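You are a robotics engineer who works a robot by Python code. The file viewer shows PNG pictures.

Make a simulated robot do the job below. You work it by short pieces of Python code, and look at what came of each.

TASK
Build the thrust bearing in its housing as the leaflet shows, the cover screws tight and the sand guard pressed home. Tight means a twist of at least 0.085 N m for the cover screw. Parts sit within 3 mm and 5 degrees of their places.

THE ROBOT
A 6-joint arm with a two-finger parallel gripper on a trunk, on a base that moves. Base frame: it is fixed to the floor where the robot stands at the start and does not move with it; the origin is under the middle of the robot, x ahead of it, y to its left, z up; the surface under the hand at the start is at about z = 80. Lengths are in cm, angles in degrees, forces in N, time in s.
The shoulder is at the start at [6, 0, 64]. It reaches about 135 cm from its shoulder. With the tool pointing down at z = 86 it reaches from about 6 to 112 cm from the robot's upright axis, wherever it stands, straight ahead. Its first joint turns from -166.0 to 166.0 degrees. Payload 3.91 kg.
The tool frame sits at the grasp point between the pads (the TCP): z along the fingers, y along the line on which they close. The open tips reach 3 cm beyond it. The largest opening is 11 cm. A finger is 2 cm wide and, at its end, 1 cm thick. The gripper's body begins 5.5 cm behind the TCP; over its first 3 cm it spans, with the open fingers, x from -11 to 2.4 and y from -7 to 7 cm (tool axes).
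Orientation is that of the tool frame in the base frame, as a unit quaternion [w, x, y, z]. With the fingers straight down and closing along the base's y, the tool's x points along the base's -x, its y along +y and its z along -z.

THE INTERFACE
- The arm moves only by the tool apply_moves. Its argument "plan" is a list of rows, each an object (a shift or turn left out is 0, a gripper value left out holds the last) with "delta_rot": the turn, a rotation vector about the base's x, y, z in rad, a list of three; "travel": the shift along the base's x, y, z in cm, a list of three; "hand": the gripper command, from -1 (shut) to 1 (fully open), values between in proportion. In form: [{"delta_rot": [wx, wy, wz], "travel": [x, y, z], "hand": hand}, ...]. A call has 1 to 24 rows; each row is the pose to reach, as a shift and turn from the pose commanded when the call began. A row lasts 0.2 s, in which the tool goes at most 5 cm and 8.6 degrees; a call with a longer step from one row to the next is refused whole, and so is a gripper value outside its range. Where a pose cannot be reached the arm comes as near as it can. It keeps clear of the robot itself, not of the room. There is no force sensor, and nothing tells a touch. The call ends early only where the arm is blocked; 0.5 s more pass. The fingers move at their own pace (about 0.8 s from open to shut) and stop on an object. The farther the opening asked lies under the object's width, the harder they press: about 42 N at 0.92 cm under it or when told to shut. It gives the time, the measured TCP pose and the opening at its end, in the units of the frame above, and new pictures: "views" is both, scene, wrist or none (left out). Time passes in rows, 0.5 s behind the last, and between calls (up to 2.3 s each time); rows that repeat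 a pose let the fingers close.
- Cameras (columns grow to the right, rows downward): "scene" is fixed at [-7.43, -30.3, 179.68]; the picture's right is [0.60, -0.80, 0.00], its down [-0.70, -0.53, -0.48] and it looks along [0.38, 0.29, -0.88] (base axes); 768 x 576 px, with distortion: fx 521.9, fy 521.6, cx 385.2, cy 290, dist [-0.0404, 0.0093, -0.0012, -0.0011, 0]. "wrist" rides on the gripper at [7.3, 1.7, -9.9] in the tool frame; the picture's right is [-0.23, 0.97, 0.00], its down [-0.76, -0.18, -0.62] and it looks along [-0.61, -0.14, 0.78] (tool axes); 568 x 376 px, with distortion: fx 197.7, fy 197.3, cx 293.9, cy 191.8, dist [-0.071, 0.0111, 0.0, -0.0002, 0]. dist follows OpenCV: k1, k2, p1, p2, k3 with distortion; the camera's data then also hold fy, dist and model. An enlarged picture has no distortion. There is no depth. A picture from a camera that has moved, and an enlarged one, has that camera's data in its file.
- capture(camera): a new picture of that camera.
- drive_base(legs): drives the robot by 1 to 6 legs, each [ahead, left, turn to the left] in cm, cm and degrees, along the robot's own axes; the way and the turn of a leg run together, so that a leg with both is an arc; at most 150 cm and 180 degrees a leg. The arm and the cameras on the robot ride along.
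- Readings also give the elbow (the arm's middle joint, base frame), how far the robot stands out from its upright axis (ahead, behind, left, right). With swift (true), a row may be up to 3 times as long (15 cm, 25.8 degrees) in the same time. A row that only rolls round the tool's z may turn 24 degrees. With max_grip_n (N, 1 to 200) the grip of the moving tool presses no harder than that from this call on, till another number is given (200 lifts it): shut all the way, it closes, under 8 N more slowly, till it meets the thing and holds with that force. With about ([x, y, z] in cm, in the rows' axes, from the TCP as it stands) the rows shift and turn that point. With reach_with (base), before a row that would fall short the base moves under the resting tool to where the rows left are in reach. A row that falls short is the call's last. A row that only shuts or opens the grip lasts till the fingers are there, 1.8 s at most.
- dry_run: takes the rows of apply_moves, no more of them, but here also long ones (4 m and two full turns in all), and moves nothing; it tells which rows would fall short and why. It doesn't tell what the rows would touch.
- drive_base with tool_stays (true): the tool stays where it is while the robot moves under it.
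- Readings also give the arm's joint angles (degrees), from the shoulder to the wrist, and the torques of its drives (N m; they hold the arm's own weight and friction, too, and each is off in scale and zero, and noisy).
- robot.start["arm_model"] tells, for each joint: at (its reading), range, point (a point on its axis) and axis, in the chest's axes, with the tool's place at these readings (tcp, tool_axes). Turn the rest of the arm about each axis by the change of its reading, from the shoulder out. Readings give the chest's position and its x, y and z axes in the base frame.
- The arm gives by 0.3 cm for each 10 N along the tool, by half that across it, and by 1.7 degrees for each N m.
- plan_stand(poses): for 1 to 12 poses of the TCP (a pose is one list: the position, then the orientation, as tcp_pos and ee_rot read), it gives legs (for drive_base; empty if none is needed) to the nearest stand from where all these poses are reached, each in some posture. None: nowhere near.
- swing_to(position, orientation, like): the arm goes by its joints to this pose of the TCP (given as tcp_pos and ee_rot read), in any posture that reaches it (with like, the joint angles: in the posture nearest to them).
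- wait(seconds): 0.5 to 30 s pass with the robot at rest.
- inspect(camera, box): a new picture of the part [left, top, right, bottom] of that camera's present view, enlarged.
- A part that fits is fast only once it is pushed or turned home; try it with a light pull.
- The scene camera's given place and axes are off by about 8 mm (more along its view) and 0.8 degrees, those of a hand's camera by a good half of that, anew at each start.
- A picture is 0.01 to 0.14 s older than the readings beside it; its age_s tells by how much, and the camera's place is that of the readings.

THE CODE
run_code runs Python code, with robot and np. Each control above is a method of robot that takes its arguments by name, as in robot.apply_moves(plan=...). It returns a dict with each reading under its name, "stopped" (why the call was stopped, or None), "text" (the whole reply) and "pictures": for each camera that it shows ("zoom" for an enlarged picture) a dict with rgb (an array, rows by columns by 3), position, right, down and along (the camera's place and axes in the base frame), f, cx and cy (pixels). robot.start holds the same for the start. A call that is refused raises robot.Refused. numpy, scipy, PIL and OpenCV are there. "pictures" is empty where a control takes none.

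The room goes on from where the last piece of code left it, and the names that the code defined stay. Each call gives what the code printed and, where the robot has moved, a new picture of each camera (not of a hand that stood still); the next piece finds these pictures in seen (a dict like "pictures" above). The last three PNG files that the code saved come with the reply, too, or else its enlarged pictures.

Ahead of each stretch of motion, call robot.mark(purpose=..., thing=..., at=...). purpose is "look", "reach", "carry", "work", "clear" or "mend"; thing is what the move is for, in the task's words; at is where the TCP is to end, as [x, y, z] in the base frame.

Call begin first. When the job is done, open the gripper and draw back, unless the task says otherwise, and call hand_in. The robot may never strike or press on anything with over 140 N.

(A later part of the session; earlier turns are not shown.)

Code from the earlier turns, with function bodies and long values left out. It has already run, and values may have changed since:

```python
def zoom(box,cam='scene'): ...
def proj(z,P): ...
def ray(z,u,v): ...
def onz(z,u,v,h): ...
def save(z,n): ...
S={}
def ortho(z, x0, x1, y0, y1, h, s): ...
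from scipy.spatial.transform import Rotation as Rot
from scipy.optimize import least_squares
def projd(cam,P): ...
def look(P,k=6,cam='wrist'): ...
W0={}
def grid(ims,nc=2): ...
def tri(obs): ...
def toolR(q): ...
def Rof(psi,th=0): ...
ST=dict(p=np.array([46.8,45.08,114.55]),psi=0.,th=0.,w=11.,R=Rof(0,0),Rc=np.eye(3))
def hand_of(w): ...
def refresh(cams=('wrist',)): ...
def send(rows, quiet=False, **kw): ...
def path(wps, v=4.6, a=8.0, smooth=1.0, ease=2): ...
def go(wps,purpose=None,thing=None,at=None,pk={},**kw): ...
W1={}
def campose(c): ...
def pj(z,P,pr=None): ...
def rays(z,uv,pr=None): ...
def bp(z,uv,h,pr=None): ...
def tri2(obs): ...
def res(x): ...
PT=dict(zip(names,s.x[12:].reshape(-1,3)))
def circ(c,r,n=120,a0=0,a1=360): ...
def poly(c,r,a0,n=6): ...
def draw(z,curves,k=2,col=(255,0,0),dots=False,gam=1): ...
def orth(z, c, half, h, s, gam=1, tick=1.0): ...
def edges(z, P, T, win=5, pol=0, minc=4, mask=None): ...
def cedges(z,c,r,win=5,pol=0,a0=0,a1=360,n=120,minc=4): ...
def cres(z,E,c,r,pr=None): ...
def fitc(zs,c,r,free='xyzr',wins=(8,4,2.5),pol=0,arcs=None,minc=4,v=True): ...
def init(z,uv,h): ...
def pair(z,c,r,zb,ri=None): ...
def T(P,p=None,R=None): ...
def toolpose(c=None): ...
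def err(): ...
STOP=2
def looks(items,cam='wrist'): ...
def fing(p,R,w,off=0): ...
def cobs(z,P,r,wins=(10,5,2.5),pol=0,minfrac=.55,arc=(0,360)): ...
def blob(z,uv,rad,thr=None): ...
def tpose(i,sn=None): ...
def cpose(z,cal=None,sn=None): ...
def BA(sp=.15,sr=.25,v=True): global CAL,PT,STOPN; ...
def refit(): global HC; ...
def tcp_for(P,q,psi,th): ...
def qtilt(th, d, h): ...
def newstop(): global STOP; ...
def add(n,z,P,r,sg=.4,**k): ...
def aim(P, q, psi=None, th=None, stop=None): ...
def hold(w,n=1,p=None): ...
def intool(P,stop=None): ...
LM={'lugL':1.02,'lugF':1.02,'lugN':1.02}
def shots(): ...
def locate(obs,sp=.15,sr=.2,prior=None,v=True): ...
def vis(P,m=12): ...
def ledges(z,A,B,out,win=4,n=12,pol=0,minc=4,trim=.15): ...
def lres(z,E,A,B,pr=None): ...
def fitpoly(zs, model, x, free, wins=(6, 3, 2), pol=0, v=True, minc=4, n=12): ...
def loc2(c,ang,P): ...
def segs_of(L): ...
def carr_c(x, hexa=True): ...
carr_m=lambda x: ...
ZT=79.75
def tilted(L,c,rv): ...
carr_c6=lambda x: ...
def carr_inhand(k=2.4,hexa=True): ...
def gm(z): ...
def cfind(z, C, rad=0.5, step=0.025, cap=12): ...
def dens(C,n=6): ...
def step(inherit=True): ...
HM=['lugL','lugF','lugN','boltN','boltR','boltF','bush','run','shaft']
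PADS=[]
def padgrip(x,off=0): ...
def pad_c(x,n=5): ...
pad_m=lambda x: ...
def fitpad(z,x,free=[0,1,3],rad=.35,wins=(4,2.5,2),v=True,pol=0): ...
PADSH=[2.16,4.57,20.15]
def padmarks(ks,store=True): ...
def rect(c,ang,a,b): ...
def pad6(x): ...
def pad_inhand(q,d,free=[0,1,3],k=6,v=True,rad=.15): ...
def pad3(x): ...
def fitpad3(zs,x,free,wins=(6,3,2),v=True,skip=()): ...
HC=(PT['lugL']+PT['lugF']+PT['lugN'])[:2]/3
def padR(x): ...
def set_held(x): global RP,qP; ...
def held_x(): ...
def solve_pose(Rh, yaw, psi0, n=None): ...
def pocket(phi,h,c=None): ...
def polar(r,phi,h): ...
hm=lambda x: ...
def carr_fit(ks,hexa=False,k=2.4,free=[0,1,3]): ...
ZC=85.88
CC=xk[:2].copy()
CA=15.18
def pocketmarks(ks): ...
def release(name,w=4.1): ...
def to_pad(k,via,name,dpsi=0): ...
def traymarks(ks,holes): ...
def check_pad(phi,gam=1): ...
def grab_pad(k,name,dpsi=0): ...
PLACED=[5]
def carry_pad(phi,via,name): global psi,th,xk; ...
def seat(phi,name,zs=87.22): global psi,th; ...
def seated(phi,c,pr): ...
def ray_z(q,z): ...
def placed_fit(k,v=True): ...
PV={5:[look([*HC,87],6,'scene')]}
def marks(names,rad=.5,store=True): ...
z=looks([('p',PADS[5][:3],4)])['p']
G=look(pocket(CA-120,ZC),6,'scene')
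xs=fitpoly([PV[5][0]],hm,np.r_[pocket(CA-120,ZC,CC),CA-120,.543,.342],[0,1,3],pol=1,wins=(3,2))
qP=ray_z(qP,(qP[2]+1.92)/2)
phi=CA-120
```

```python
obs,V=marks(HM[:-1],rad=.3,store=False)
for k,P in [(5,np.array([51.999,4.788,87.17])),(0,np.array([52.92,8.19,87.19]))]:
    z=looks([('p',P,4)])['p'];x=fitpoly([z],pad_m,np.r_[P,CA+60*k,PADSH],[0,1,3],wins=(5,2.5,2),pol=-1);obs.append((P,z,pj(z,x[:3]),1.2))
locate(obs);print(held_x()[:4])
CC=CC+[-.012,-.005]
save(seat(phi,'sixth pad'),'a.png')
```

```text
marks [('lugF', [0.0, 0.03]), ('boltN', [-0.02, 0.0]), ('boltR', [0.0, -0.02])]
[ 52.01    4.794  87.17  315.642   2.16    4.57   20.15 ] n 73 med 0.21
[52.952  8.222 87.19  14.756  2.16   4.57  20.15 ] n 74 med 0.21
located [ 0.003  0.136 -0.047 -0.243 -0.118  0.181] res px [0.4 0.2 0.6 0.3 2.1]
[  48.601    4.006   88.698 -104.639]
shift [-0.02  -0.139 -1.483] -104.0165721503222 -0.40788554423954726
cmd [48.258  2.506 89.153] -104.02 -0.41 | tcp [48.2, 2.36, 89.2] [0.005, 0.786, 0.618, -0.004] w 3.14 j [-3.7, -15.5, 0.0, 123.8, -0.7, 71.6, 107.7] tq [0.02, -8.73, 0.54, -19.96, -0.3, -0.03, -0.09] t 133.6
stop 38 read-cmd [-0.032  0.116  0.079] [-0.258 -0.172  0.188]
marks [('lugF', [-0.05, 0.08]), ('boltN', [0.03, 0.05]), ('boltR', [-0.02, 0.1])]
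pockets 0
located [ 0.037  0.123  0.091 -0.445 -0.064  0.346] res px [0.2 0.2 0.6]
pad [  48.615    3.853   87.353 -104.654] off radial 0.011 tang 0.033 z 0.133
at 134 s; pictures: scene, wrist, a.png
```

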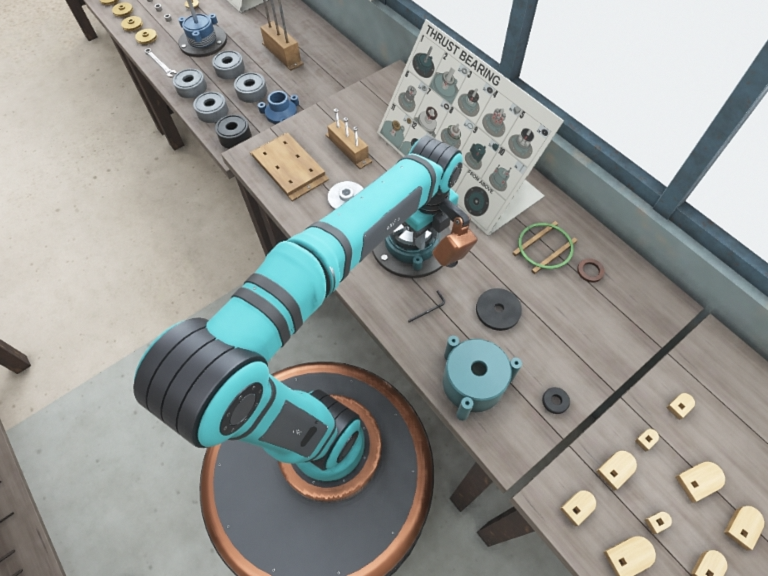

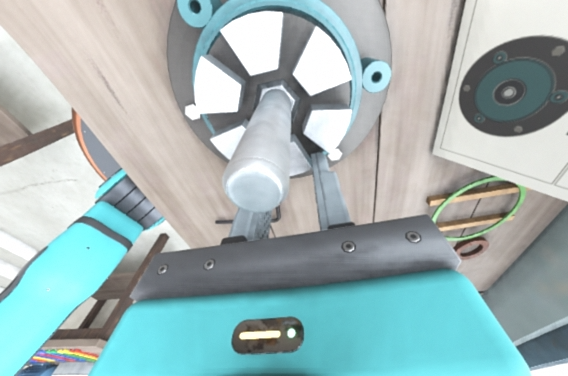

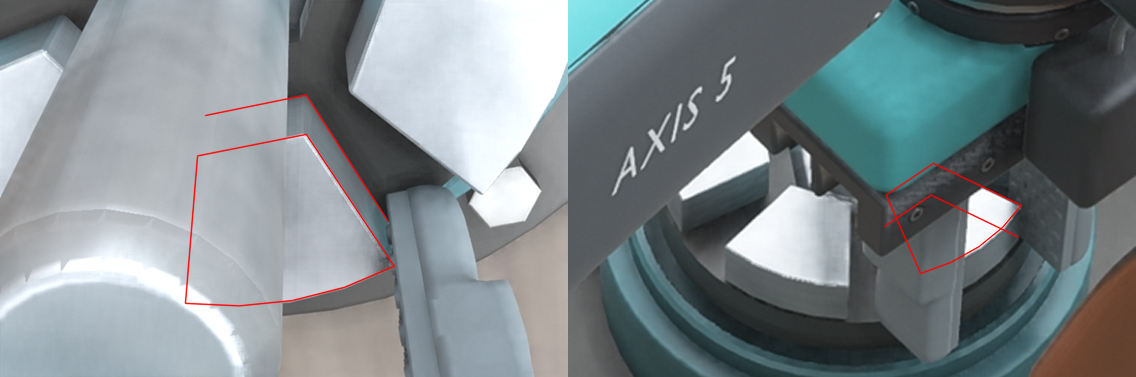

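```python
import time
PLACED.append(4)
release('sixth pad',3.9)
D0=fitc([S['key']],bp(S['key'],[605,286],80.95),1.04,'xyr',wins=(3,2));PT['disc']=D0[:3]
ph=np.r_[D0[:2],ZT+.25+3+3];p0=ST['p'].copy()
go([(p0+[-.1,-.3,2.2],-104,0,3.9,.5),(p0+[-.5,-3,4.5],-103,0,6),(ph+[0,2,4],-100,0,11),(ph,-100,0,11,.5)],'reach','black disc',at=ph-[0,0,3]);step(False)
G6=look([*HC,87],6,'scene');L=[]
for k in range(6):
    a=CA+60*k;x=np.r_[CC+3.53*np.array([np.cos(np.radians(a)),np.sin(np.radians(a))]),87.18,a,PADSH]
    x=fitpoly([G6],pad_m,x,[0,1,3],wins=(4,2.5,2),v=False);L+=pad_c(x);print(k,'r %.3f ang %.2f yaw %.2f'%(np.linalg.norm(x[:2]-CC),(np.degrees(np.arctan2(*(x[:2]-CC)[::-1]))-a+180)%360-180,x[3]-a))
save(draw(G6,L)[150:900,400:1200],'b.png')
z=looks([('p',D0[:3],2.2)])['p'];save(draw(z,[circ(D0[:3],1.04),circ(D0[:3],4.77)]+fing(*tpose(STOP),11),gam=.6),'a.png')
```

```text
[ 46.362 -17.66   80.95    1.047] n [109] med 0.15
cmd [ 46.362 -17.66   86.   ] -100.0 0.0 | tcp [46.22, -17.8, 85.94] [0.001, 0.767, 0.641, 0.0] w 10.97 j [24.0, -12.8, 0.0, 125.1, -0.1, 67.5, 76.2] tq [-0.85, -11.38, -0.22, -19.26, -0.28, -0.12, -0.06] t 136.6
stop 39 read-cmd [-0.107 -0.049 -0.081] [ 0.037 -0.131 -0.264]
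0 r 3.583 ang -0.13 yaw -0.38
1 r 3.587 ang 0.06 yaw -0.16
2 r 3.555 ang -1.33 yaw 0.37
3 r 3.508 ang -0.75 yaw -0.03
4 r 3.539 ang 0.86 yaw 0.41
5 r 3.520 ang 0.06 yaw 0.14
at 137 s; pictures: scene, wrist, b.png, a.png
```

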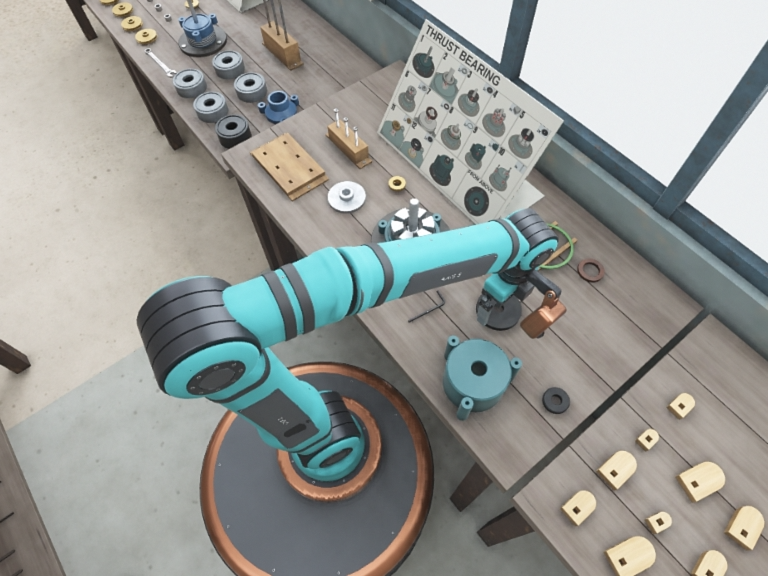

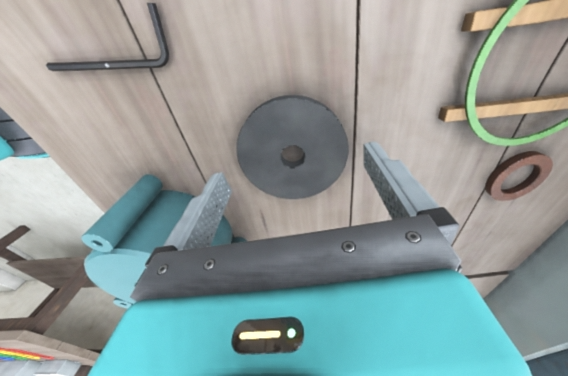

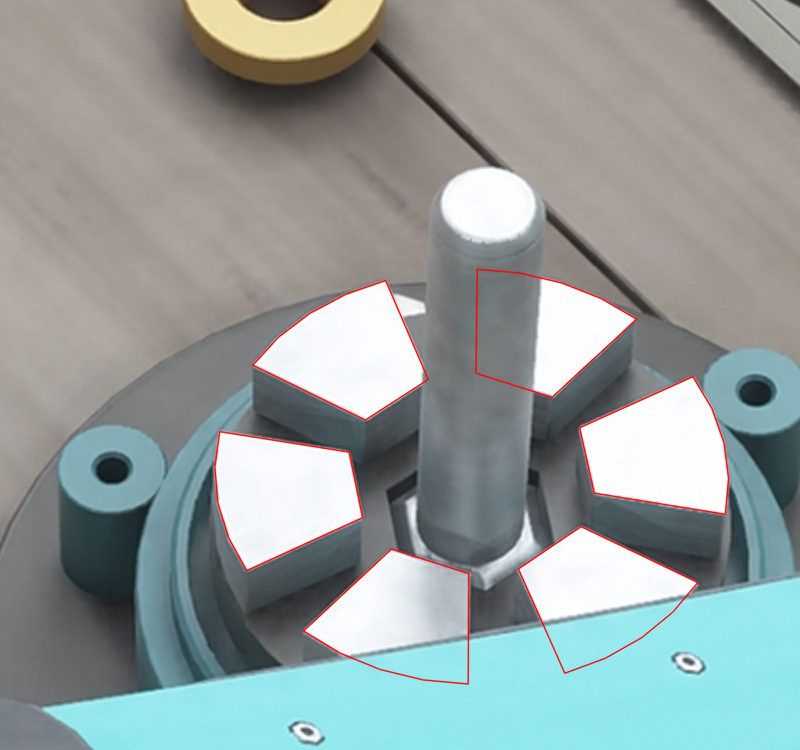

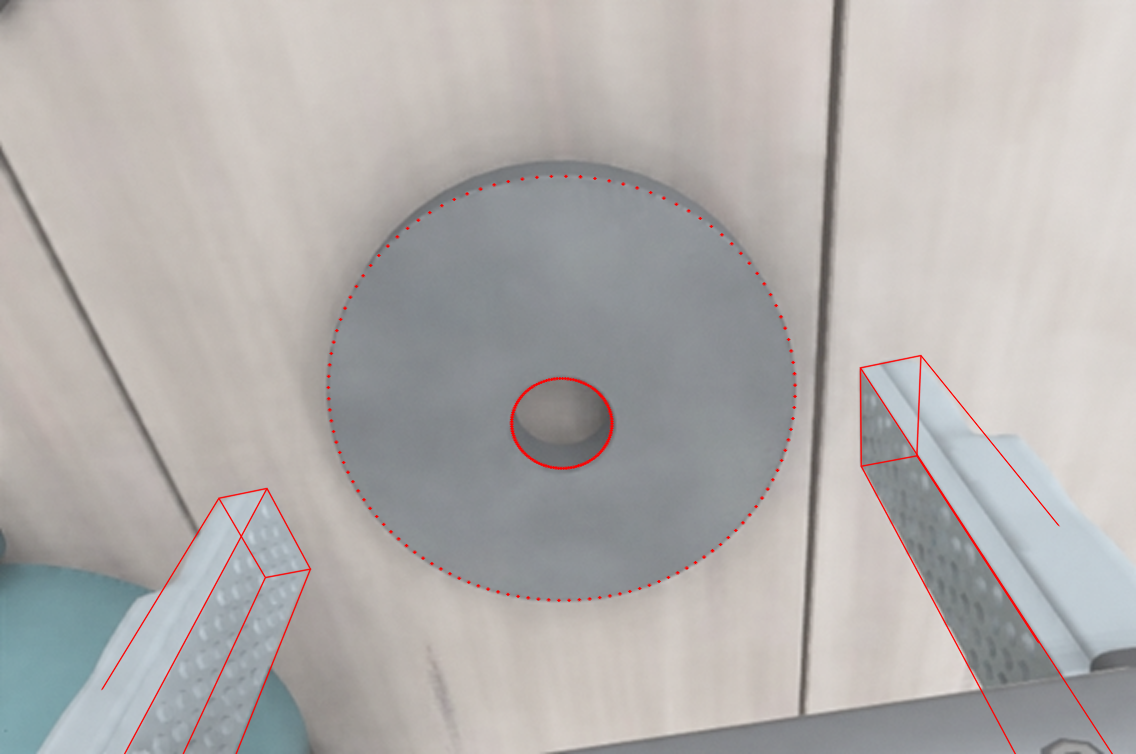

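```python
def revc(x,circles,z=None,n=90):
    # x: xyz, tilt x, tilt y ; circles: (r,dz,which)
    L=[]
    for r,dz,wh in circles:
        a0,a1=0,360
        if wh!='all' and z is not None:
            d=cpose(z)[0]-x[:3];a=np.degrees(np.arctan2(d[1],d[0]))+(180 if wh.startswith('far') else 0);h=float(wh.split(':')[1]) if ':' in wh else 60;a0,a1=a-h,a+h
        L.append(circ([x[0],x[1],x[2]+dz],r,n if wh=='all' else n//2,a0,a1))
    return tilted(L,x[:3],x[3:5])
def fitrev(zs,x,circles,free=[0,1],cfree=[],wins=(6,3,2),minc=3,v=True,pol=None):
    x=np.r_[x,0,0][:5].astype(float);cs=np.array([c[:2] for c in circles],float);wh=[c[2] for c in circles]
    def un(y):
        xx=x.copy();xx[free]=y[:len(free)];cc=cs.copy()
        for (i,j),a in zip(cfree,y[len(free):]): cc[i,j]=a
        return xx,cc
    for w in wins:
        E=[]
        for z in zs:
            for k,P in enumerate(revc(x,[(*c,h) for c,h in zip(cs,wh)],z)):
                Tn=P-P.mean(0)*0-np.r_[x[:2],0];Tn[:,2]=0;Tn/=np.linalg.norm(Tn,axis=1,keepdims=True)
                e=edges(z,P,Tn,w,0 if pol is None else pol[k],minc)
                if len(e): E.append((z,k,e,cpose(z)))
        def f(y):
            xx,cc=un(y);Rt=Rot.from_rotvec(np.radians([xx[3],xx[4],0])).as_matrix();r=[]
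            for z,k,e,(p,R) in E: r.append(cres(z,e,[0,0,cc[k,1]],cc[k,0],(Rt.T@(p-xx[:3]),Rt.T@R)))
            return np.concatenate(r)
        s=least_squares(f,np.r_[x[free],[cs[i,j] for i,j in cfree]],loss='cauchy',f_scale=max(.4,w/6));x,cs=un(s.x)
    if v: print(x,cs.tolist() if not cfree else np.round(cs,3).tolist(),'n',[len(e[2]) for e in E],'med',round(float(np.median(abs(s.fun))),2))
    return x,[(*c,h) for c,h in zip(cs,wh)]
DISC=[(4.77,0,'far:100'),(1.04,0,'all'),(4.77,-1.15,'near'),(1.0,-1.15,'far')]
z=looks([('p',D0[:3],2.8)])['p']
xd,DISC=fitrev([z,S['key']],D0[:3],DISC,[0,1,2],[(0,0),(1,0),(2,1),(3,0)])
save(draw(z,revc(xd,DISC,z),gam=.6),'a.png')
pg=np.r_[xd[:2],xd[2]+DISC[2][1]+.25+3];print(pg)
```

```text
[ 46.366 -17.647  80.941   0.      0.   ] [[4.813, 0.0], [1.053, 0.0], [4.77, -1.107], [1.106, -1.15]] n [45, 84, 45, 43, 43, 81, 45, 43] med 0.27
[ 46.366 -17.647  83.083]
at 137 s; pictures: a.png
```

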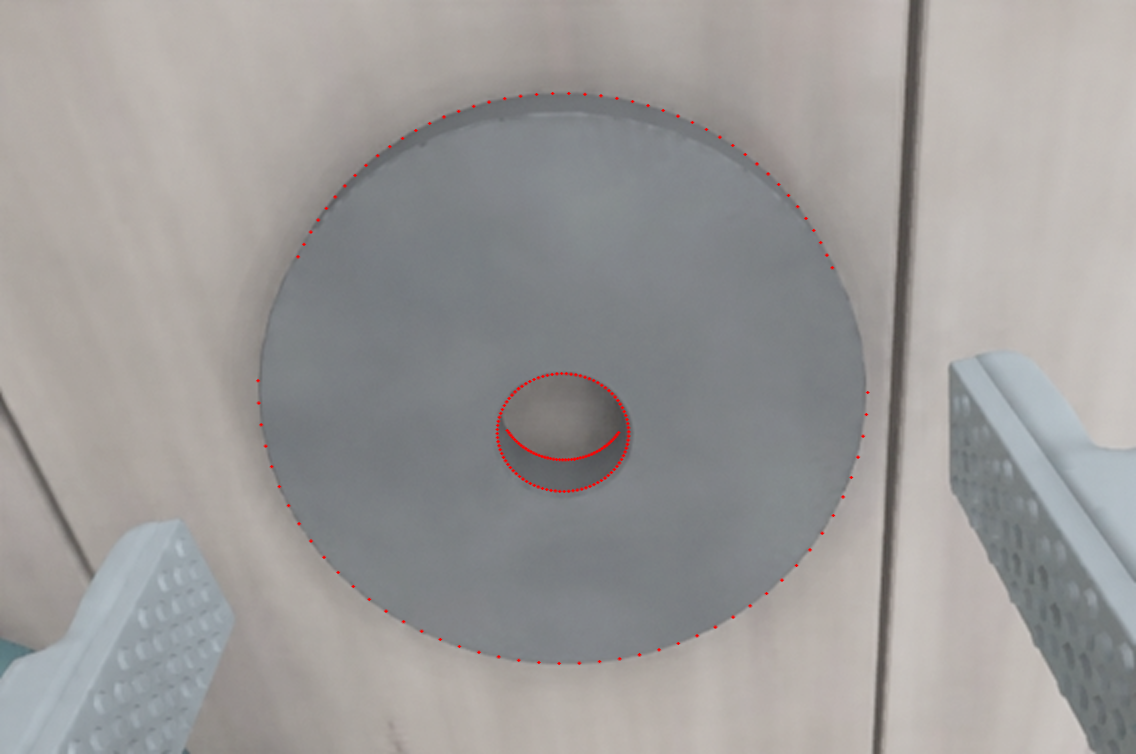

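```python
def grip(pg,psi,w,name,force=200,th=0,wmin=None):
    robot.mark(purpose='reach',thing=name,at=[round(float(a),1) for a in pg])
    rows=path([(pg+[0,0,1.6],psi,th,w,.35),(pg,psi,th,w,.3)],smooth=.4,ease=1.2)
    r=send(rows+[(pg,psi,th,w)]+[(pg,psi,th,0)],max_grip_n=force);step();return r['width']
w=grip(pg,-100,11,'black disc')
assert 9.3<w<9.7
z=looks([('p',xd[:3],2.3)])['p'];x,_=fitrev([z],xd,DISC,[0,1,2]);qH=intool(x[:3]);print(qH)
ph=tcp_for([*HC,96.8],qH,-100,0)
go([(pg+[0,0,3],-100,0,0,.6),([47.2,-12,96],-100,0,0),(ph+[-.5,-4,1.3],-100,0,0),(ph+[0,0,1],-100,0,0,.6),(ph,-100,0,0,.3)],'carry','black disc',at=ph-[0,0,8.5],pk=dict(smooth=.7));step(False)
obs,V=marks(HM[:-1]);locate(obs)
p,R=tpose(STOP);z=looks([('p',p+R@qH,2.3)])['p'];x,_=fitrev([z],p+R@qH,DISC,[0,1,2,3,4]);print(intool(x[:3]),x[:2]-HC)
save(draw(z,revc(x,DISC,z)+[circ(PT['shaft'],.81,40)],gam=.7),'a.png')
```

```text
cmd [ 46.366 -17.647  83.083] -100 0 | tcp [46.06, -17.83, 83.05] [0.003, 0.765, 0.644, 0.0] w 9.47 j [23.9, -11.8, 0.0, 127.5, -0.1, 64.0, 75.9] tq [-0.76, -11.0, 0.07, -19.34, 0.0, -0.22, -0.12] t 138.8
stop 40 read-cmd [-0.04  -0.015  0.068] [-0.18  -0.208  0.225]
[ 46.345 -17.657  80.939   0.      0.   ] [[4.812671849795042, 0.0], [1.0526671584018894, 0.0], [4.77, -1.1074286399533655], [1.1063118971571642, -1.15]] n [45, 84, 44, 41] med 0.3
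[-0.013 -0.019  2.145]
cmd [49.496  7.281 98.945] -100.0 0.0 | tcp [49.29, 7.27, 99.0] [0.002, 0.765, 0.644, -0.001] w 9.47 j [-9.6, -15.2, 0.0, 113.2, -0.2, 81.9, 109.4] tq [-0.6, -9.72, 0.13, -20.9, -0.14, -0.06, -0.01] t 141.7
stop 41 read-cmd [-0.092  0.221  0.014] [-0.077 -0.2    0.295]
marks [('lugL', [0.05, -0.05]), ('lugF', [-0.05, -0.05]), ('boltN', [0.0, -0.02]), ('boltF', [0.0, -0.1])]
located [ 0.003  0.08   0.097 -0.046 -0.03   0.379] res px [0.2 0.4 0.2 0.5]
[49.491  7.339 96.884 -0.     0.632] [[4.812671849795042, 0.0], [1.0526671584018894, 0.0], [4.77, -1.1074286399533655], [1.1063118971571642, -1.15]] n [44, 75, 44, 45] med 0.24
[-0.022 -0.005  2.157] [0.017 0.067]
at 142 s; pictures: scene, wrist, a.png
```

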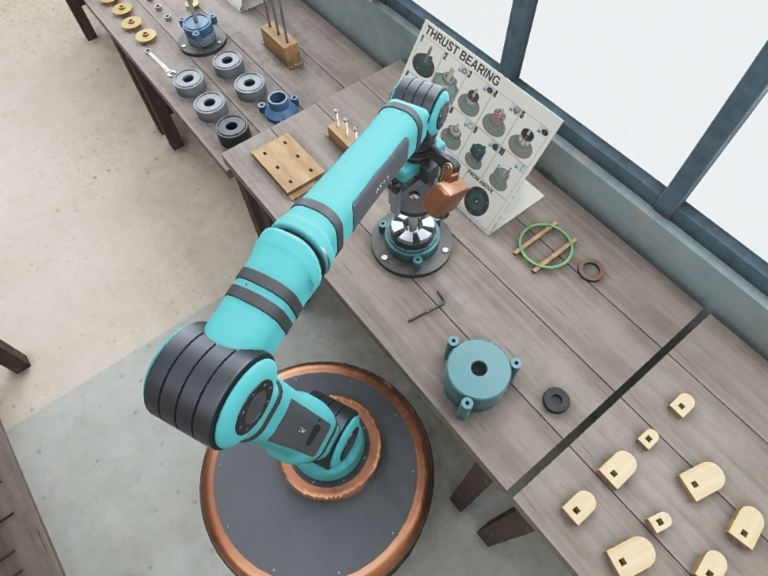

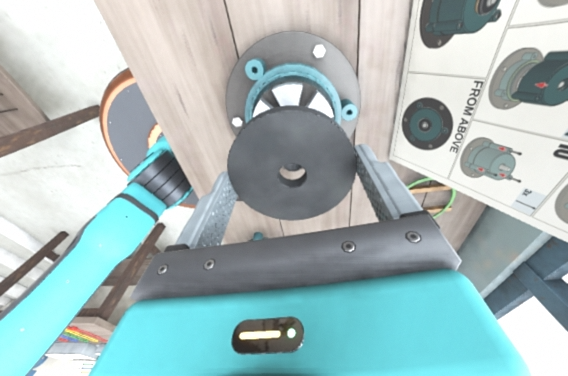

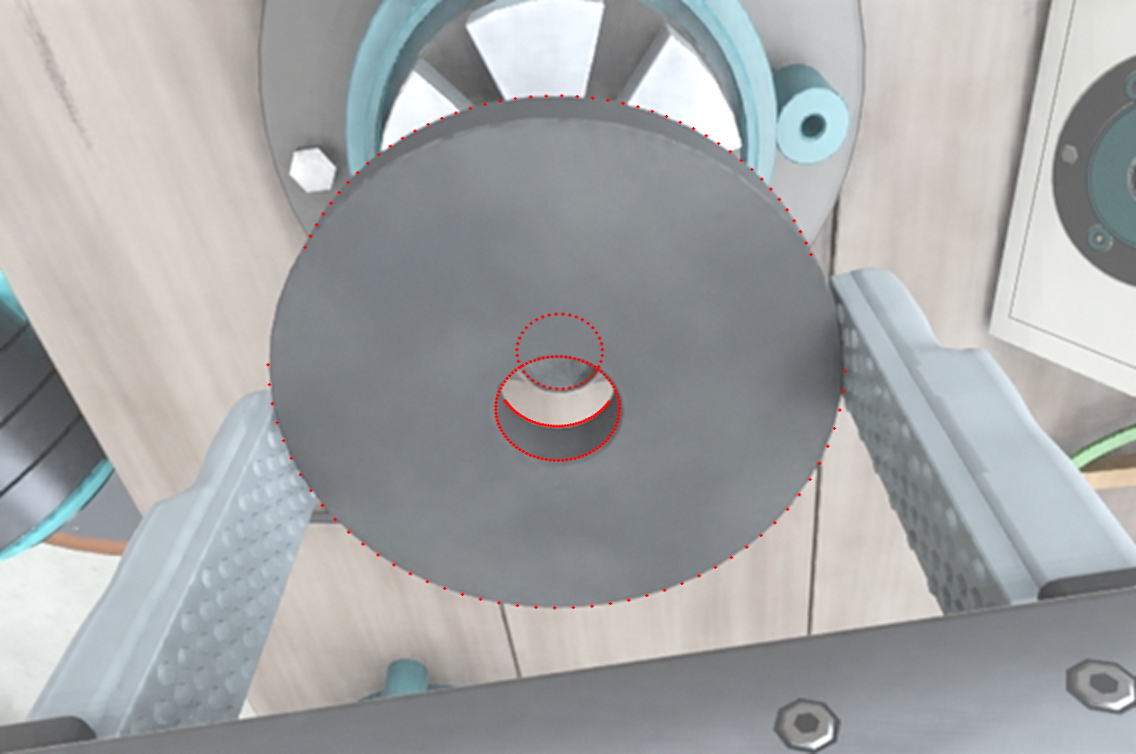

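```python
qH=intool(x[:3])
def thread(q,z1,z2,name,sp=.2,c=None):
    c=HC if c is None else c
    p1=aim([*c,z1],q);p2=aim([*c,z2],q)
    go([(p1,ST['psi'],ST['th'],0,min(sp,.1)),(p2,ST['psi'],ST['th'],0,sp)],'carry',name,pk=dict(smooth=.25,ease=1));pr=step()
    obs,V=marks(HM[:-1],rad=.4);locate(obs,prior=pr);p,R=tpose(STOP);print('held at',p+R@q,'off',(p+R@q)[:2]-c)
    return p+R@q
c=thread(qH,96.55,94.6,'black disc')
z=looks([('p',c,2.3)])['p'];x,_=fitrev([z],c,[DISC[0],DISC[2]],[0,1,2]);print(intool(x[:3]))
save(draw(z,revc(x,DISC,z)+[circ(PT['shaft'],.81,40)],1,gam=.7),'a.png')
```

```text
cmd [49.479  7.214 96.66 ] -100.0 0.0 | tcp [49.38, 7.15, 96.74] [0.001, 0.765, 0.644, 0.0] w 9.47 j [-9.4, -15.1, 0.0, 115.5, -0.2, 79.4, 109.1] tq [0.36, -10.37, 0.14, -20.51, -0.48, -0.08, -0.12] t 142.9
stop 42 read-cmd [-0.102  0.034  0.15 ] [-0.123 -0.094  0.227]
marks [('lugL', [-0.02, 0.08]), ('lugF', [-0.05, 0.1]), ('boltN', [-0.05, 0.05]), ('boltF', [-0.05, 0.08])]
located [ 0.023  0.019  0.118 -0.078 -0.062  0.413] res px [0.1 0.1 0.1 0.2]
held at [49.496  7.209 94.621] off [ 0.021 -0.063]
[49.48   7.22  94.636  0.     0.   ] [[4.812671849795042, 0.0], [4.77, -1.1074286399533655]] n [41, 42] med 0.2
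[-0.014 -0.022  2.143]
at 143 s; pictures: scene, wrist, a.png
```

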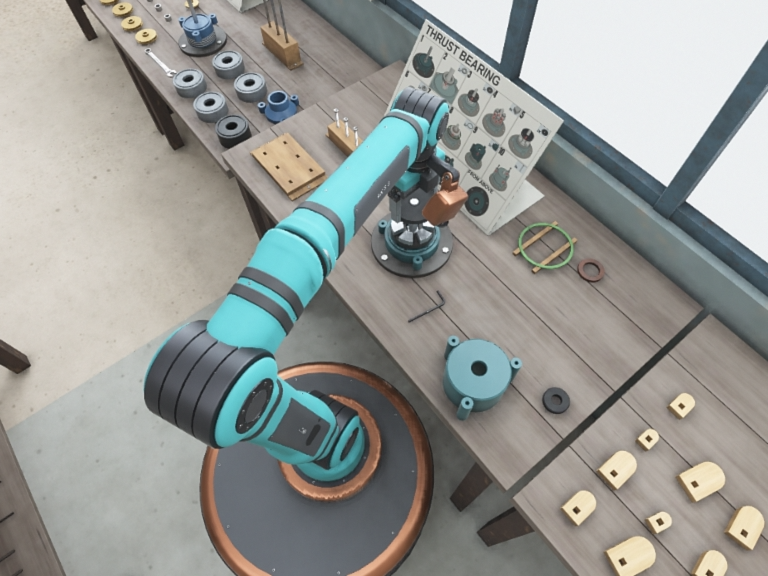

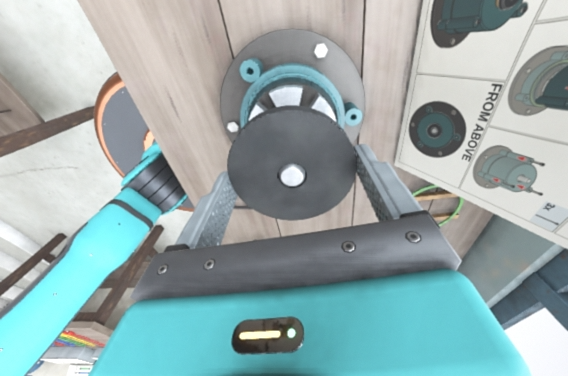

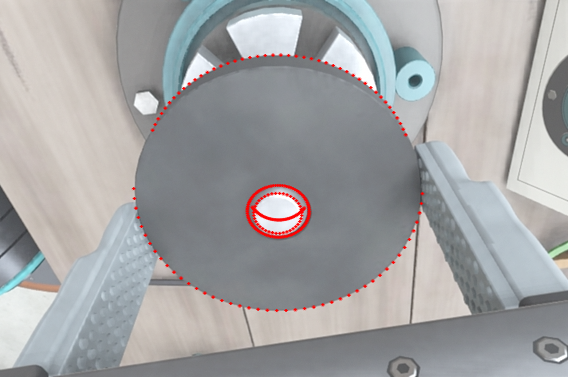

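```python
def slide(q,z2,name,sp=.45,c=None):
    c=HC if c is None else c
    p2=aim([*c,z2],q)
    go([(p2+[0,0,.8],ST['psi'],ST['th'],0,sp),(p2,ST['psi'],ST['th'],0,.15)],'carry',name,pk=dict(smooth=.4,ease=1.2));pr=step()
    obs,V=marks(HM[:-1],rad=.4);locate(obs,prior=pr);p,R=tpose(STOP);print('held at',p+R@q,'off',(p+R@q)[:2]-c)
    return p+R@q
c=slide(qH,88.3,'black disc')
z=looks([('p',c,2.3)])['p'];x,_=fitrev([z],c,[DISC[0],DISC[2]],[0,1,2]);print(intool(x[:3]))
G=look(c,6,'scene')
save(grid([draw(z,revc(x,DISC,z),1,gam=.7),draw(G,revc(x,DISC,G),1)]),'a.png')
```

```text
cmd [49.458  7.277 90.339] -100.0 0.0 | tcp [49.31, 7.1, 90.59] [0.003, 0.765, 0.644, 0.0] w 9.47 j [-9.6, -14.2, 0.0, 121.4, -0.3, 72.5, 109.4] tq [-1.52, -9.22, 0.08, -17.01, -0.16, 0.31, -0.07] t 144.3
stop 43 read-cmd [-0.173  0.061  0.15 ] [-0.129 -0.33   0.203]
marks [('lugL', [0.05, -0.02]), ('boltN', [0.03, -0.02]), ('boltF', [0.0, 0.0])]
 hole lugF [0.    0.025]
located [-0.018  0.039  0.181 -0.103 -0.184  0.377] res px [0.3 0.2 0.8 0.9]
held at [49.438  7.291 88.363] off [-0.037  0.019]
[49.421  7.298 88.364  0.     0.   ] [[4.812671849795042, 0.0], [4.77, -1.1074286399533655]] n [37, 36] med 0.21
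[-0.018 -0.023  2.156]
at 144 s; pictures: scene, wrist, a.png
```

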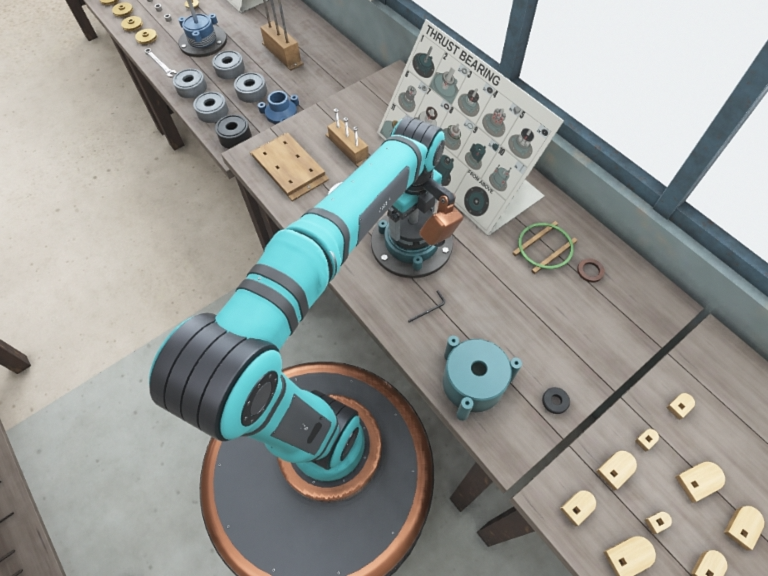

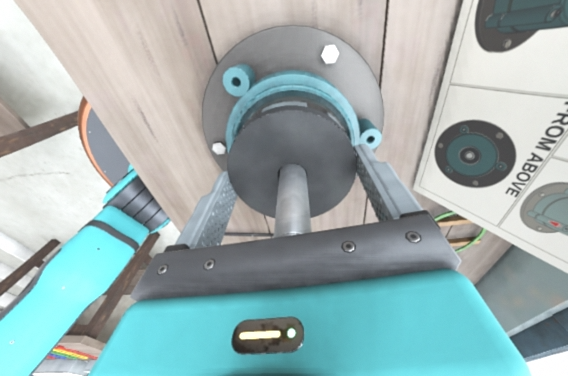

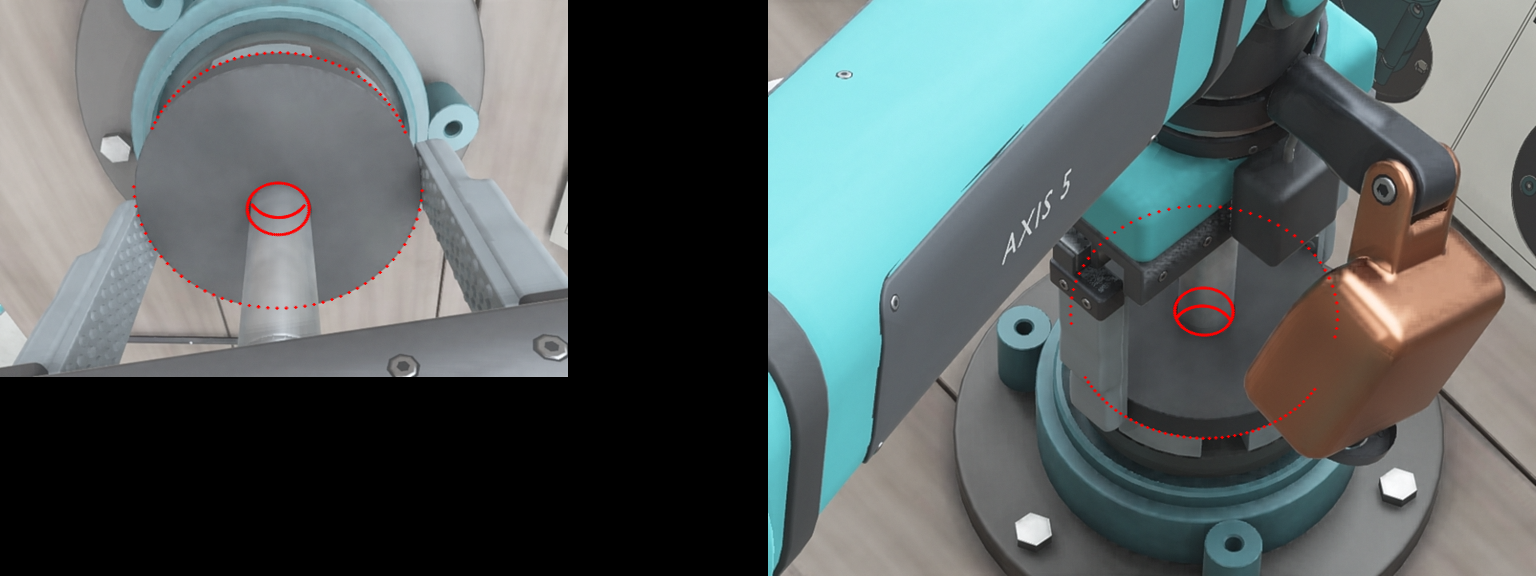

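```python
release('black disc',11)
ph=np.r_[PT['run'][:2],ZT+.2+3+3.5];p0=ST['p'].copy();print(PT['run'])
go([(p0+[0,0,3],-100,0,11,.6),(p0+[.3,5,4],-100,0,11),(ph+[0,-2,7],-100,0,11),(ph,-100,0,11,.6)],'reach','runner',at=ph-[0,0,3.5],pk=dict(smooth=.7));step(False)
RUN=[(4.57,-1.4,'far:110'),(1.66,0,'all'),(1.08,0,'all'),(4.6,-2.4,'near'),(1.78,-1.4,'near')]
z=looks([('p',PT['run']-[0,0,1],2.8)])['p']
save(draw(z,revc(np.r_[PT['run'],0,0],RUN,z),gam=1.5),'a.png')
G=look([*HC,88],6,'scene');x,_=fitrev([G],[*HC,88.3],[DISC[0],DISC[2]],[2]);save(draw(G,revc(x,DISC,G),1),'b.png')
```

```text
[50.742 27.567 82.206]
cmd [50.742 27.567 86.45 ] -100.0 0.0 | tcp [50.6, 27.47, 86.54] [0.003, 0.765, 0.644, -0.001] w 11.01 j [-31.8, -4.6, 0.0, 117.1, -0.4, 67.5, 131.7] tq [-0.47, -19.34, 0.35, -19.79, -0.06, 0.1, -0.12] t 148.5
stop 44 read-cmd [-0.138 -0.039  0.085] [-0.172 -0.108  0.263]
[49.475  7.272 88.351  0.     0.   ] [[4.812671849795042, 0.0], [4.77, -1.1074286399533655]] n [34, 42] med 0.71
at 148 s; pictures: scene, wrist, a.png, b.png
```

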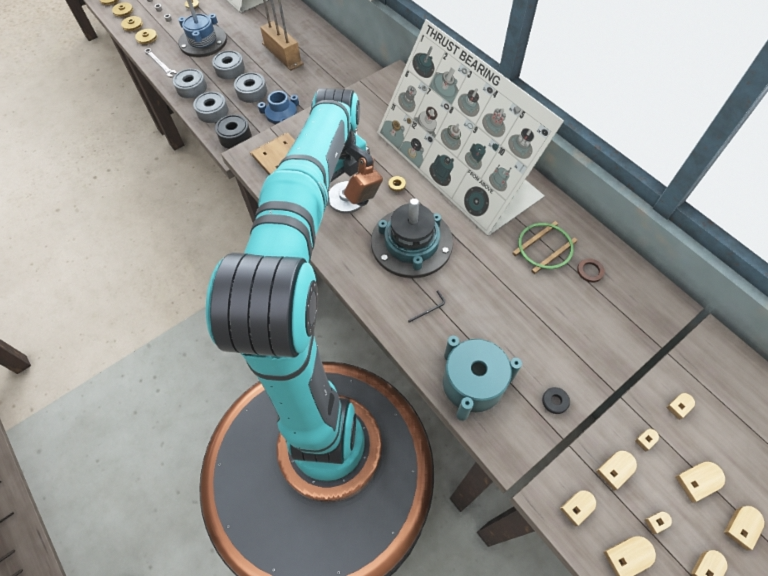

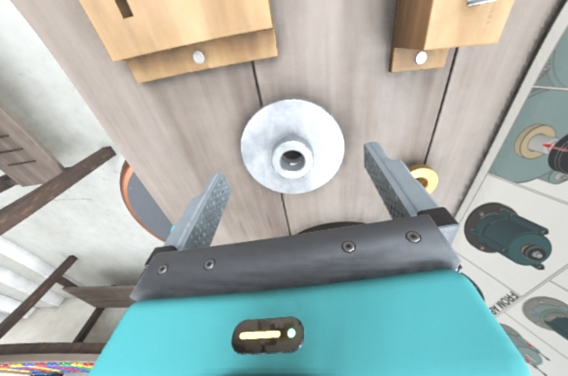

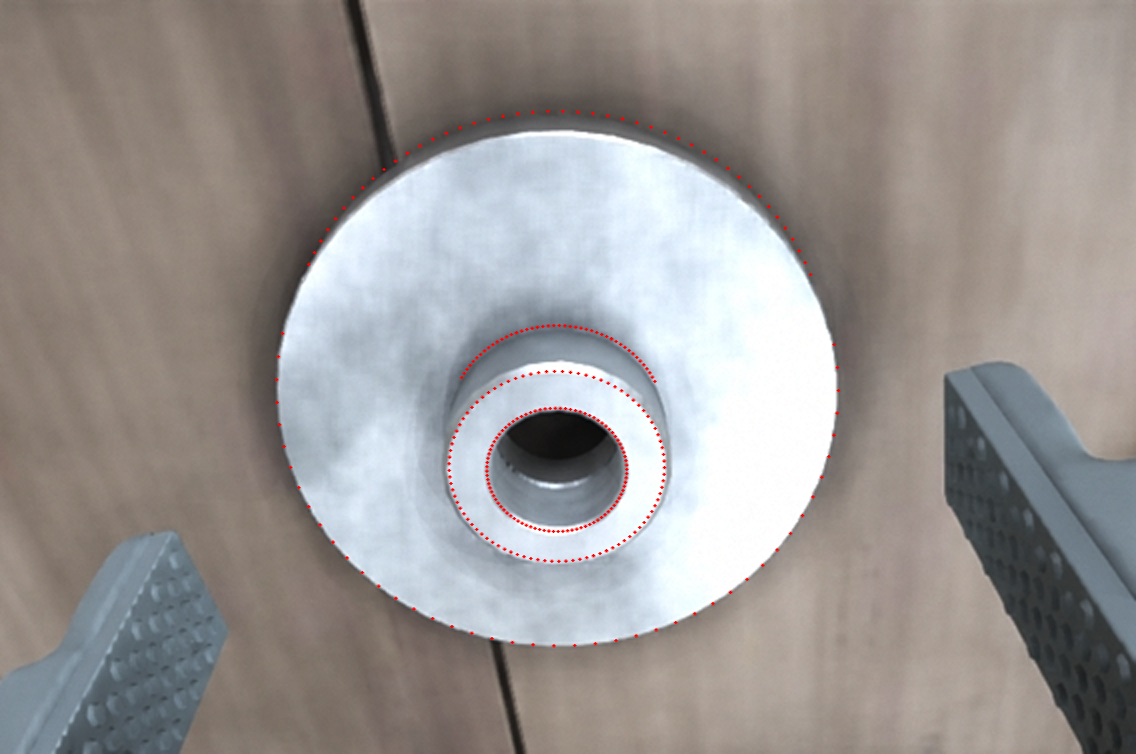

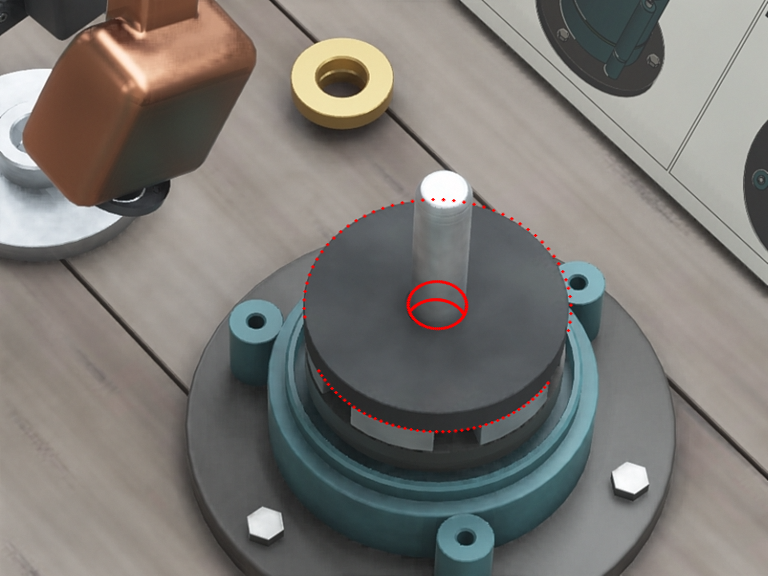

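```python
LM['rivP']=.43
obs,V=marks(['run','rivS','rivP'],rad=.3);locate(obs)
z=looks([('p',PT['run']-[0,0,1],2.8)])['p']
RUN=[(4.57,-1.4,'all'),(1.68,0,'far:100'),(1.08,0,'near:100'),(4.6,-2.4,'near')]
xr,RUN=fitrev([z,S['run'],W0['run'],W1['run']],PT['run'],RUN,[0,1],[(0,0),(0,1),(1,0),(2,0),(3,1)],wins=(4,2.5,2))
pg=aim([*xr[:2],xr[2]+RUN[0][1]-.78],[0,0,3]);print(pg)
w=grip(pg,-100,10.8,'runner')
assert 8.9<w<9.4
z=looks([('p',xr[:3]-[0,0,1],2.3)])['p'];x,_=fitrev([z],xr,RUN[:3],[0,1,2]);qH=intool(x[:3]);print(qH)
ph=tcp_for([*HC,98.1],qH,-100,0)
go([(pg+[0,0,3],-100,0,0,.6),([50.5,24,96],-100,0,0),(ph+[.2,4,1.3],-100,0,0),(ph+[0,0,1],-100,0,0,.6),(ph,-100,0,0,.3)],'carry','runner',at=ph-[0,0,7.3],pk=dict(smooth=.7));step(False)
HM=['lugL','lugF','lugN','boltN','boltR','boltF','bush','shaft']
obs,V=marks(HM[:-1]);locate(obs)
p,R=tpose(STOP);z=looks([('p',p+R@qH-[0,0,1],2.3)])['p'];x,_=fitrev([z],p+R@qH,RUN[:3],[0,1,2,3,4]);print(intool(x[:3]),x[:2]-HC)
save(draw(z,revc(x,RUN,z)+[circ(PT['shaft'],.81,40)],gam=1.3),'a.png')
```

```text
marks [('run', [-0.02, -0.05])]
located [ 0.006  0.029 -0.016  0.004 -0.001  0.   ] res px [0.]
[50.742 27.531 82.206  0.     0.   ] [[4.564, -1.381], [1.686, 0.0], [1.076, 0.0], [4.6, -2.333]] n [66, 45, 44, 23, 90, 33, 45, 21, 90, 31, 45, 5, 46, 24, 33, 10] med 0.42
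[50.736 27.502 83.062]
cmd [50.736 27.502 83.062] -100 0 | tcp [50.58, 27.26, 83.02] [0.003, 0.767, 0.642, -0.001] w 9.11 j [-31.8, -3.5, 0.0, 119.7, -0.4, 63.8, 132.1] tq [0.16, -20.74, 0.24, -20.74, 0.17, 0.34, -0.24] t 150.6
stop 45 read-cmd [-0.127  0.024  0.09 ] [-0.218 -0.089 -0.251]
[50.731 27.574 82.19   0.     0.   ] [[4.563793347771083, -1.3808619286601853], [1.6860605178918129, 0.0], [1.0759802224924726, 0.0]] n [90, 42, 40] med 0.45
[ 0.04  -0.019  0.855]
cmd [49.486  7.229 98.955] -100.0 0.0 | tcp [49.33, 7.32, 99.08] [0.0, 0.766, 0.642, -0.002] w 9.11 j [-9.5, -15.2, 0.0, 113.2, -0.1, 82.0, 109.6] tq [-0.75, -12.19, -0.1, -23.75, -0.25, -0.01, -0.06] t 154.0
stop 46 read-cmd [-0.097 -0.005  0.14 ] [ 0.037  0.001 -0.117]
marks [('lugL', [0.0, -0.1]), ('lugF', [-0.05, -0.05]), ('boltN', [0.0, -0.1]), ('boltF', [-0.02, -0.12])]
located [0.018 0.115 0.12  0.007 0.004 0.029] res px [0.1 0.2 0.1 0.2]
[49.52   7.415 98.262  0.437  0.332] [[4.563793347771083, -1.3808619286601853], [1.6860605178918129, 0.0], [1.0759802224924726, 0.0]] n [88, 45, 45] med 0.36
[0.073 0.003 0.813] [0.045 0.143]
at 154 s; pictures: scene, wrist, a.png
```

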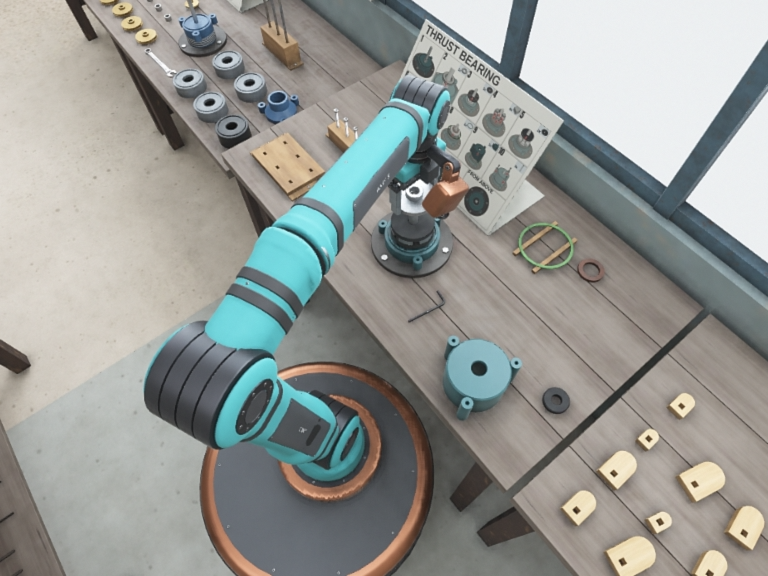

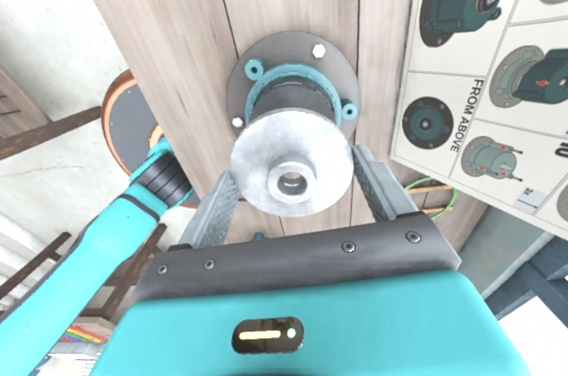

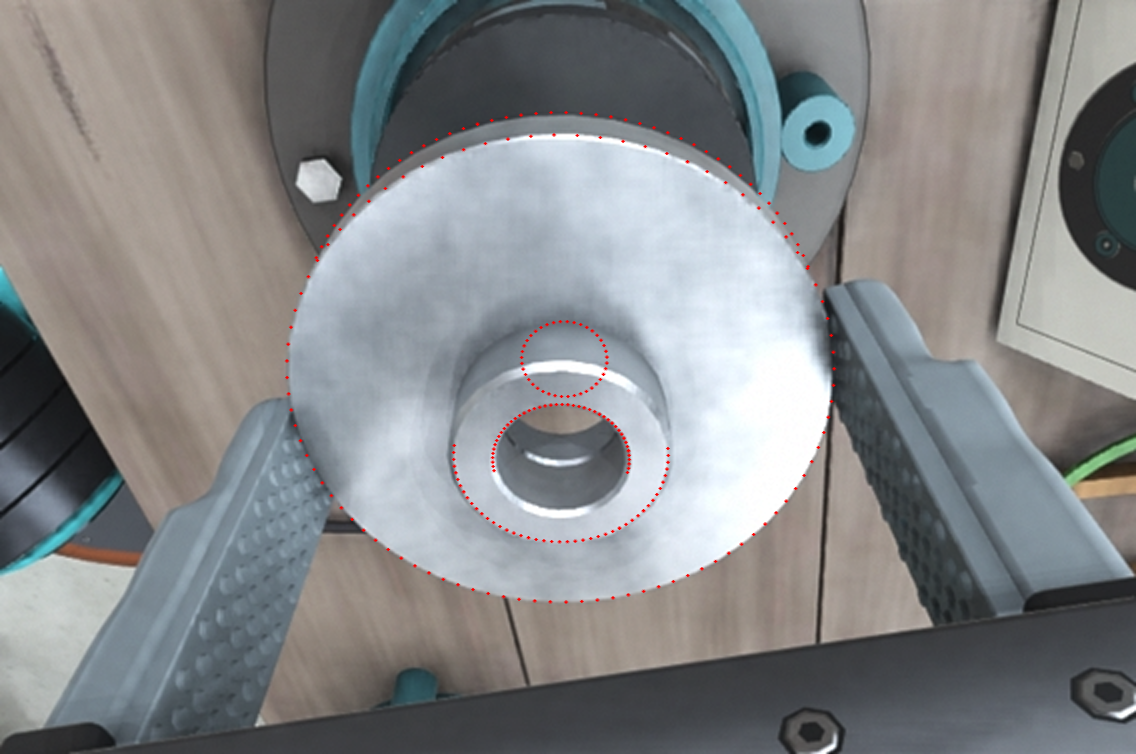

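```python
qH=np.array([.055,-.01,.835])
c=thread(qH,97.9,95.9,'runner')
z=looks([('p',c-[0,0,1],2.3)])['p'];x,_=fitrev([z],c,RUN[:3],[0,1,2,3,4]);print(intool(x[:3]))
save(draw(z,revc(x,RUN,z)+[circ(PT['shaft'],.81,40)],1),'a.png')
```

```text
cmd [49.457  7.101 96.615] -100.0 0.0 | tcp [49.3, 7.02, 96.66] [0.0, 0.766, 0.642, -0.002] w 9.11 j [-9.3, -15.1, 0.0, 115.6, -0.1, 79.5, 109.3] tq [0.09, -12.29, 0.07, -23.09, -0.51, -0.03, -0.08] t 155.2
stop 47 read-cmd [0.003 0.066 0.129] [-0.027  0.011 -0.01 ]
marks [('lugL', [0.0, 0.05]), ('lugF', [0.0, 0.03]), ('boltN', [-0.02, 0.0]), ('boltF', [0.0, 0.05])]
located [ 0.024  0.079  0.065 -0.042  0.051  0.041] res px [0.1 0.2 0.2 0.4]
held at [49.481  7.235 95.845] off [ 0.006 -0.037]
[49.493  7.25  95.863  0.418  0.334] [[4.563793347771083, -1.3808619286601853], [1.6860605178918129, 0.0], [1.0759802224924726, 0.0]] n [88, 44, 40] med 0.38
[ 0.072 -0.001  0.817]
at 155 s; pictures: scene, wrist, a.png
```

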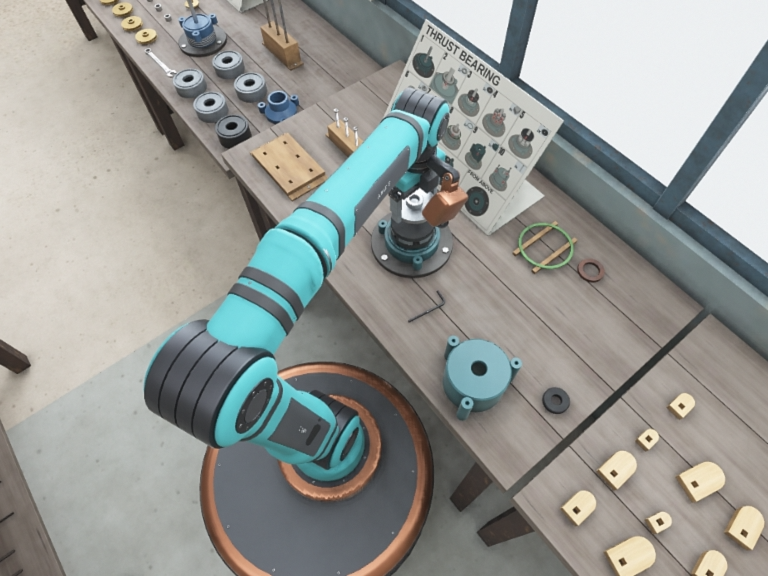

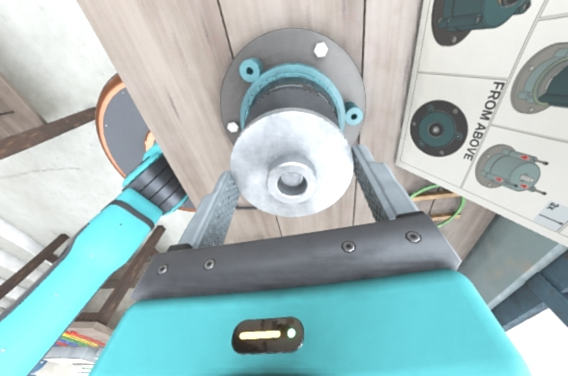

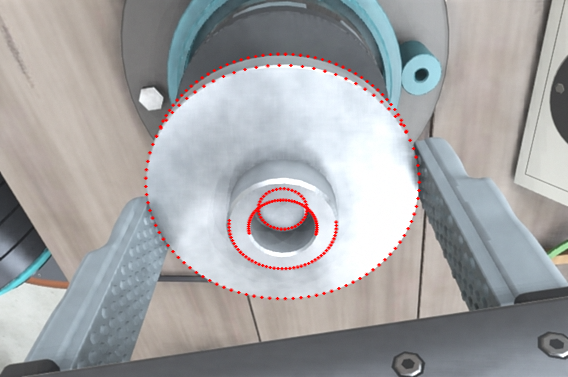

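```python
c=slide(qH,90.7,'runner',sp=.35)
z=looks([('p',c-[0,0,1],2.3)])['p'];x,_=fitrev([z],c,RUN[:1],[0,1,2]);print(intool(x[:3]))
G=look(c,6,'scene')
save(grid([draw(z,revc(x,RUN,z),1),draw(G,revc(x,RUN,G),1)]),'a.png')
```

```text
cmd [49.451  7.138 91.47 ] -100.0 0.0 | tcp [49.26, 7.15, 91.57] [0.002, 0.767, 0.642, -0.001] w 9.11 j [-9.4, -14.4, 0.0, 120.3, -0.3, 73.9, 109.5] tq [-0.35, -11.37, -0.08, -21.23, -0.18, 0.04, -0.09] t 156.6
stop 48 read-cmd [-0.153 -0.065  0.181] [-0.032 -0.068 -0.14 ]
marks [('lugL', [0.03, 0.05]), ('lugF', [-0.05, 0.15]), ('boltN', [0.03, 0.05]), ('boltF', [-0.05, 0.08])]
located [ 0.022  0.038  0.208 -0.052 -0.019 -0.006] res px [0.3 0.2 0.2 0.6]
held at [49.474  7.231 90.843] off [-0.001 -0.041]
[49.47   7.257 90.84   0.     0.   ] [[4.563793347771083, -1.3808619286601853]] n [79] med 0.24
[ 0.08  -0.018  0.838]
at 157 s; pictures: scene, wrist, a.png
```

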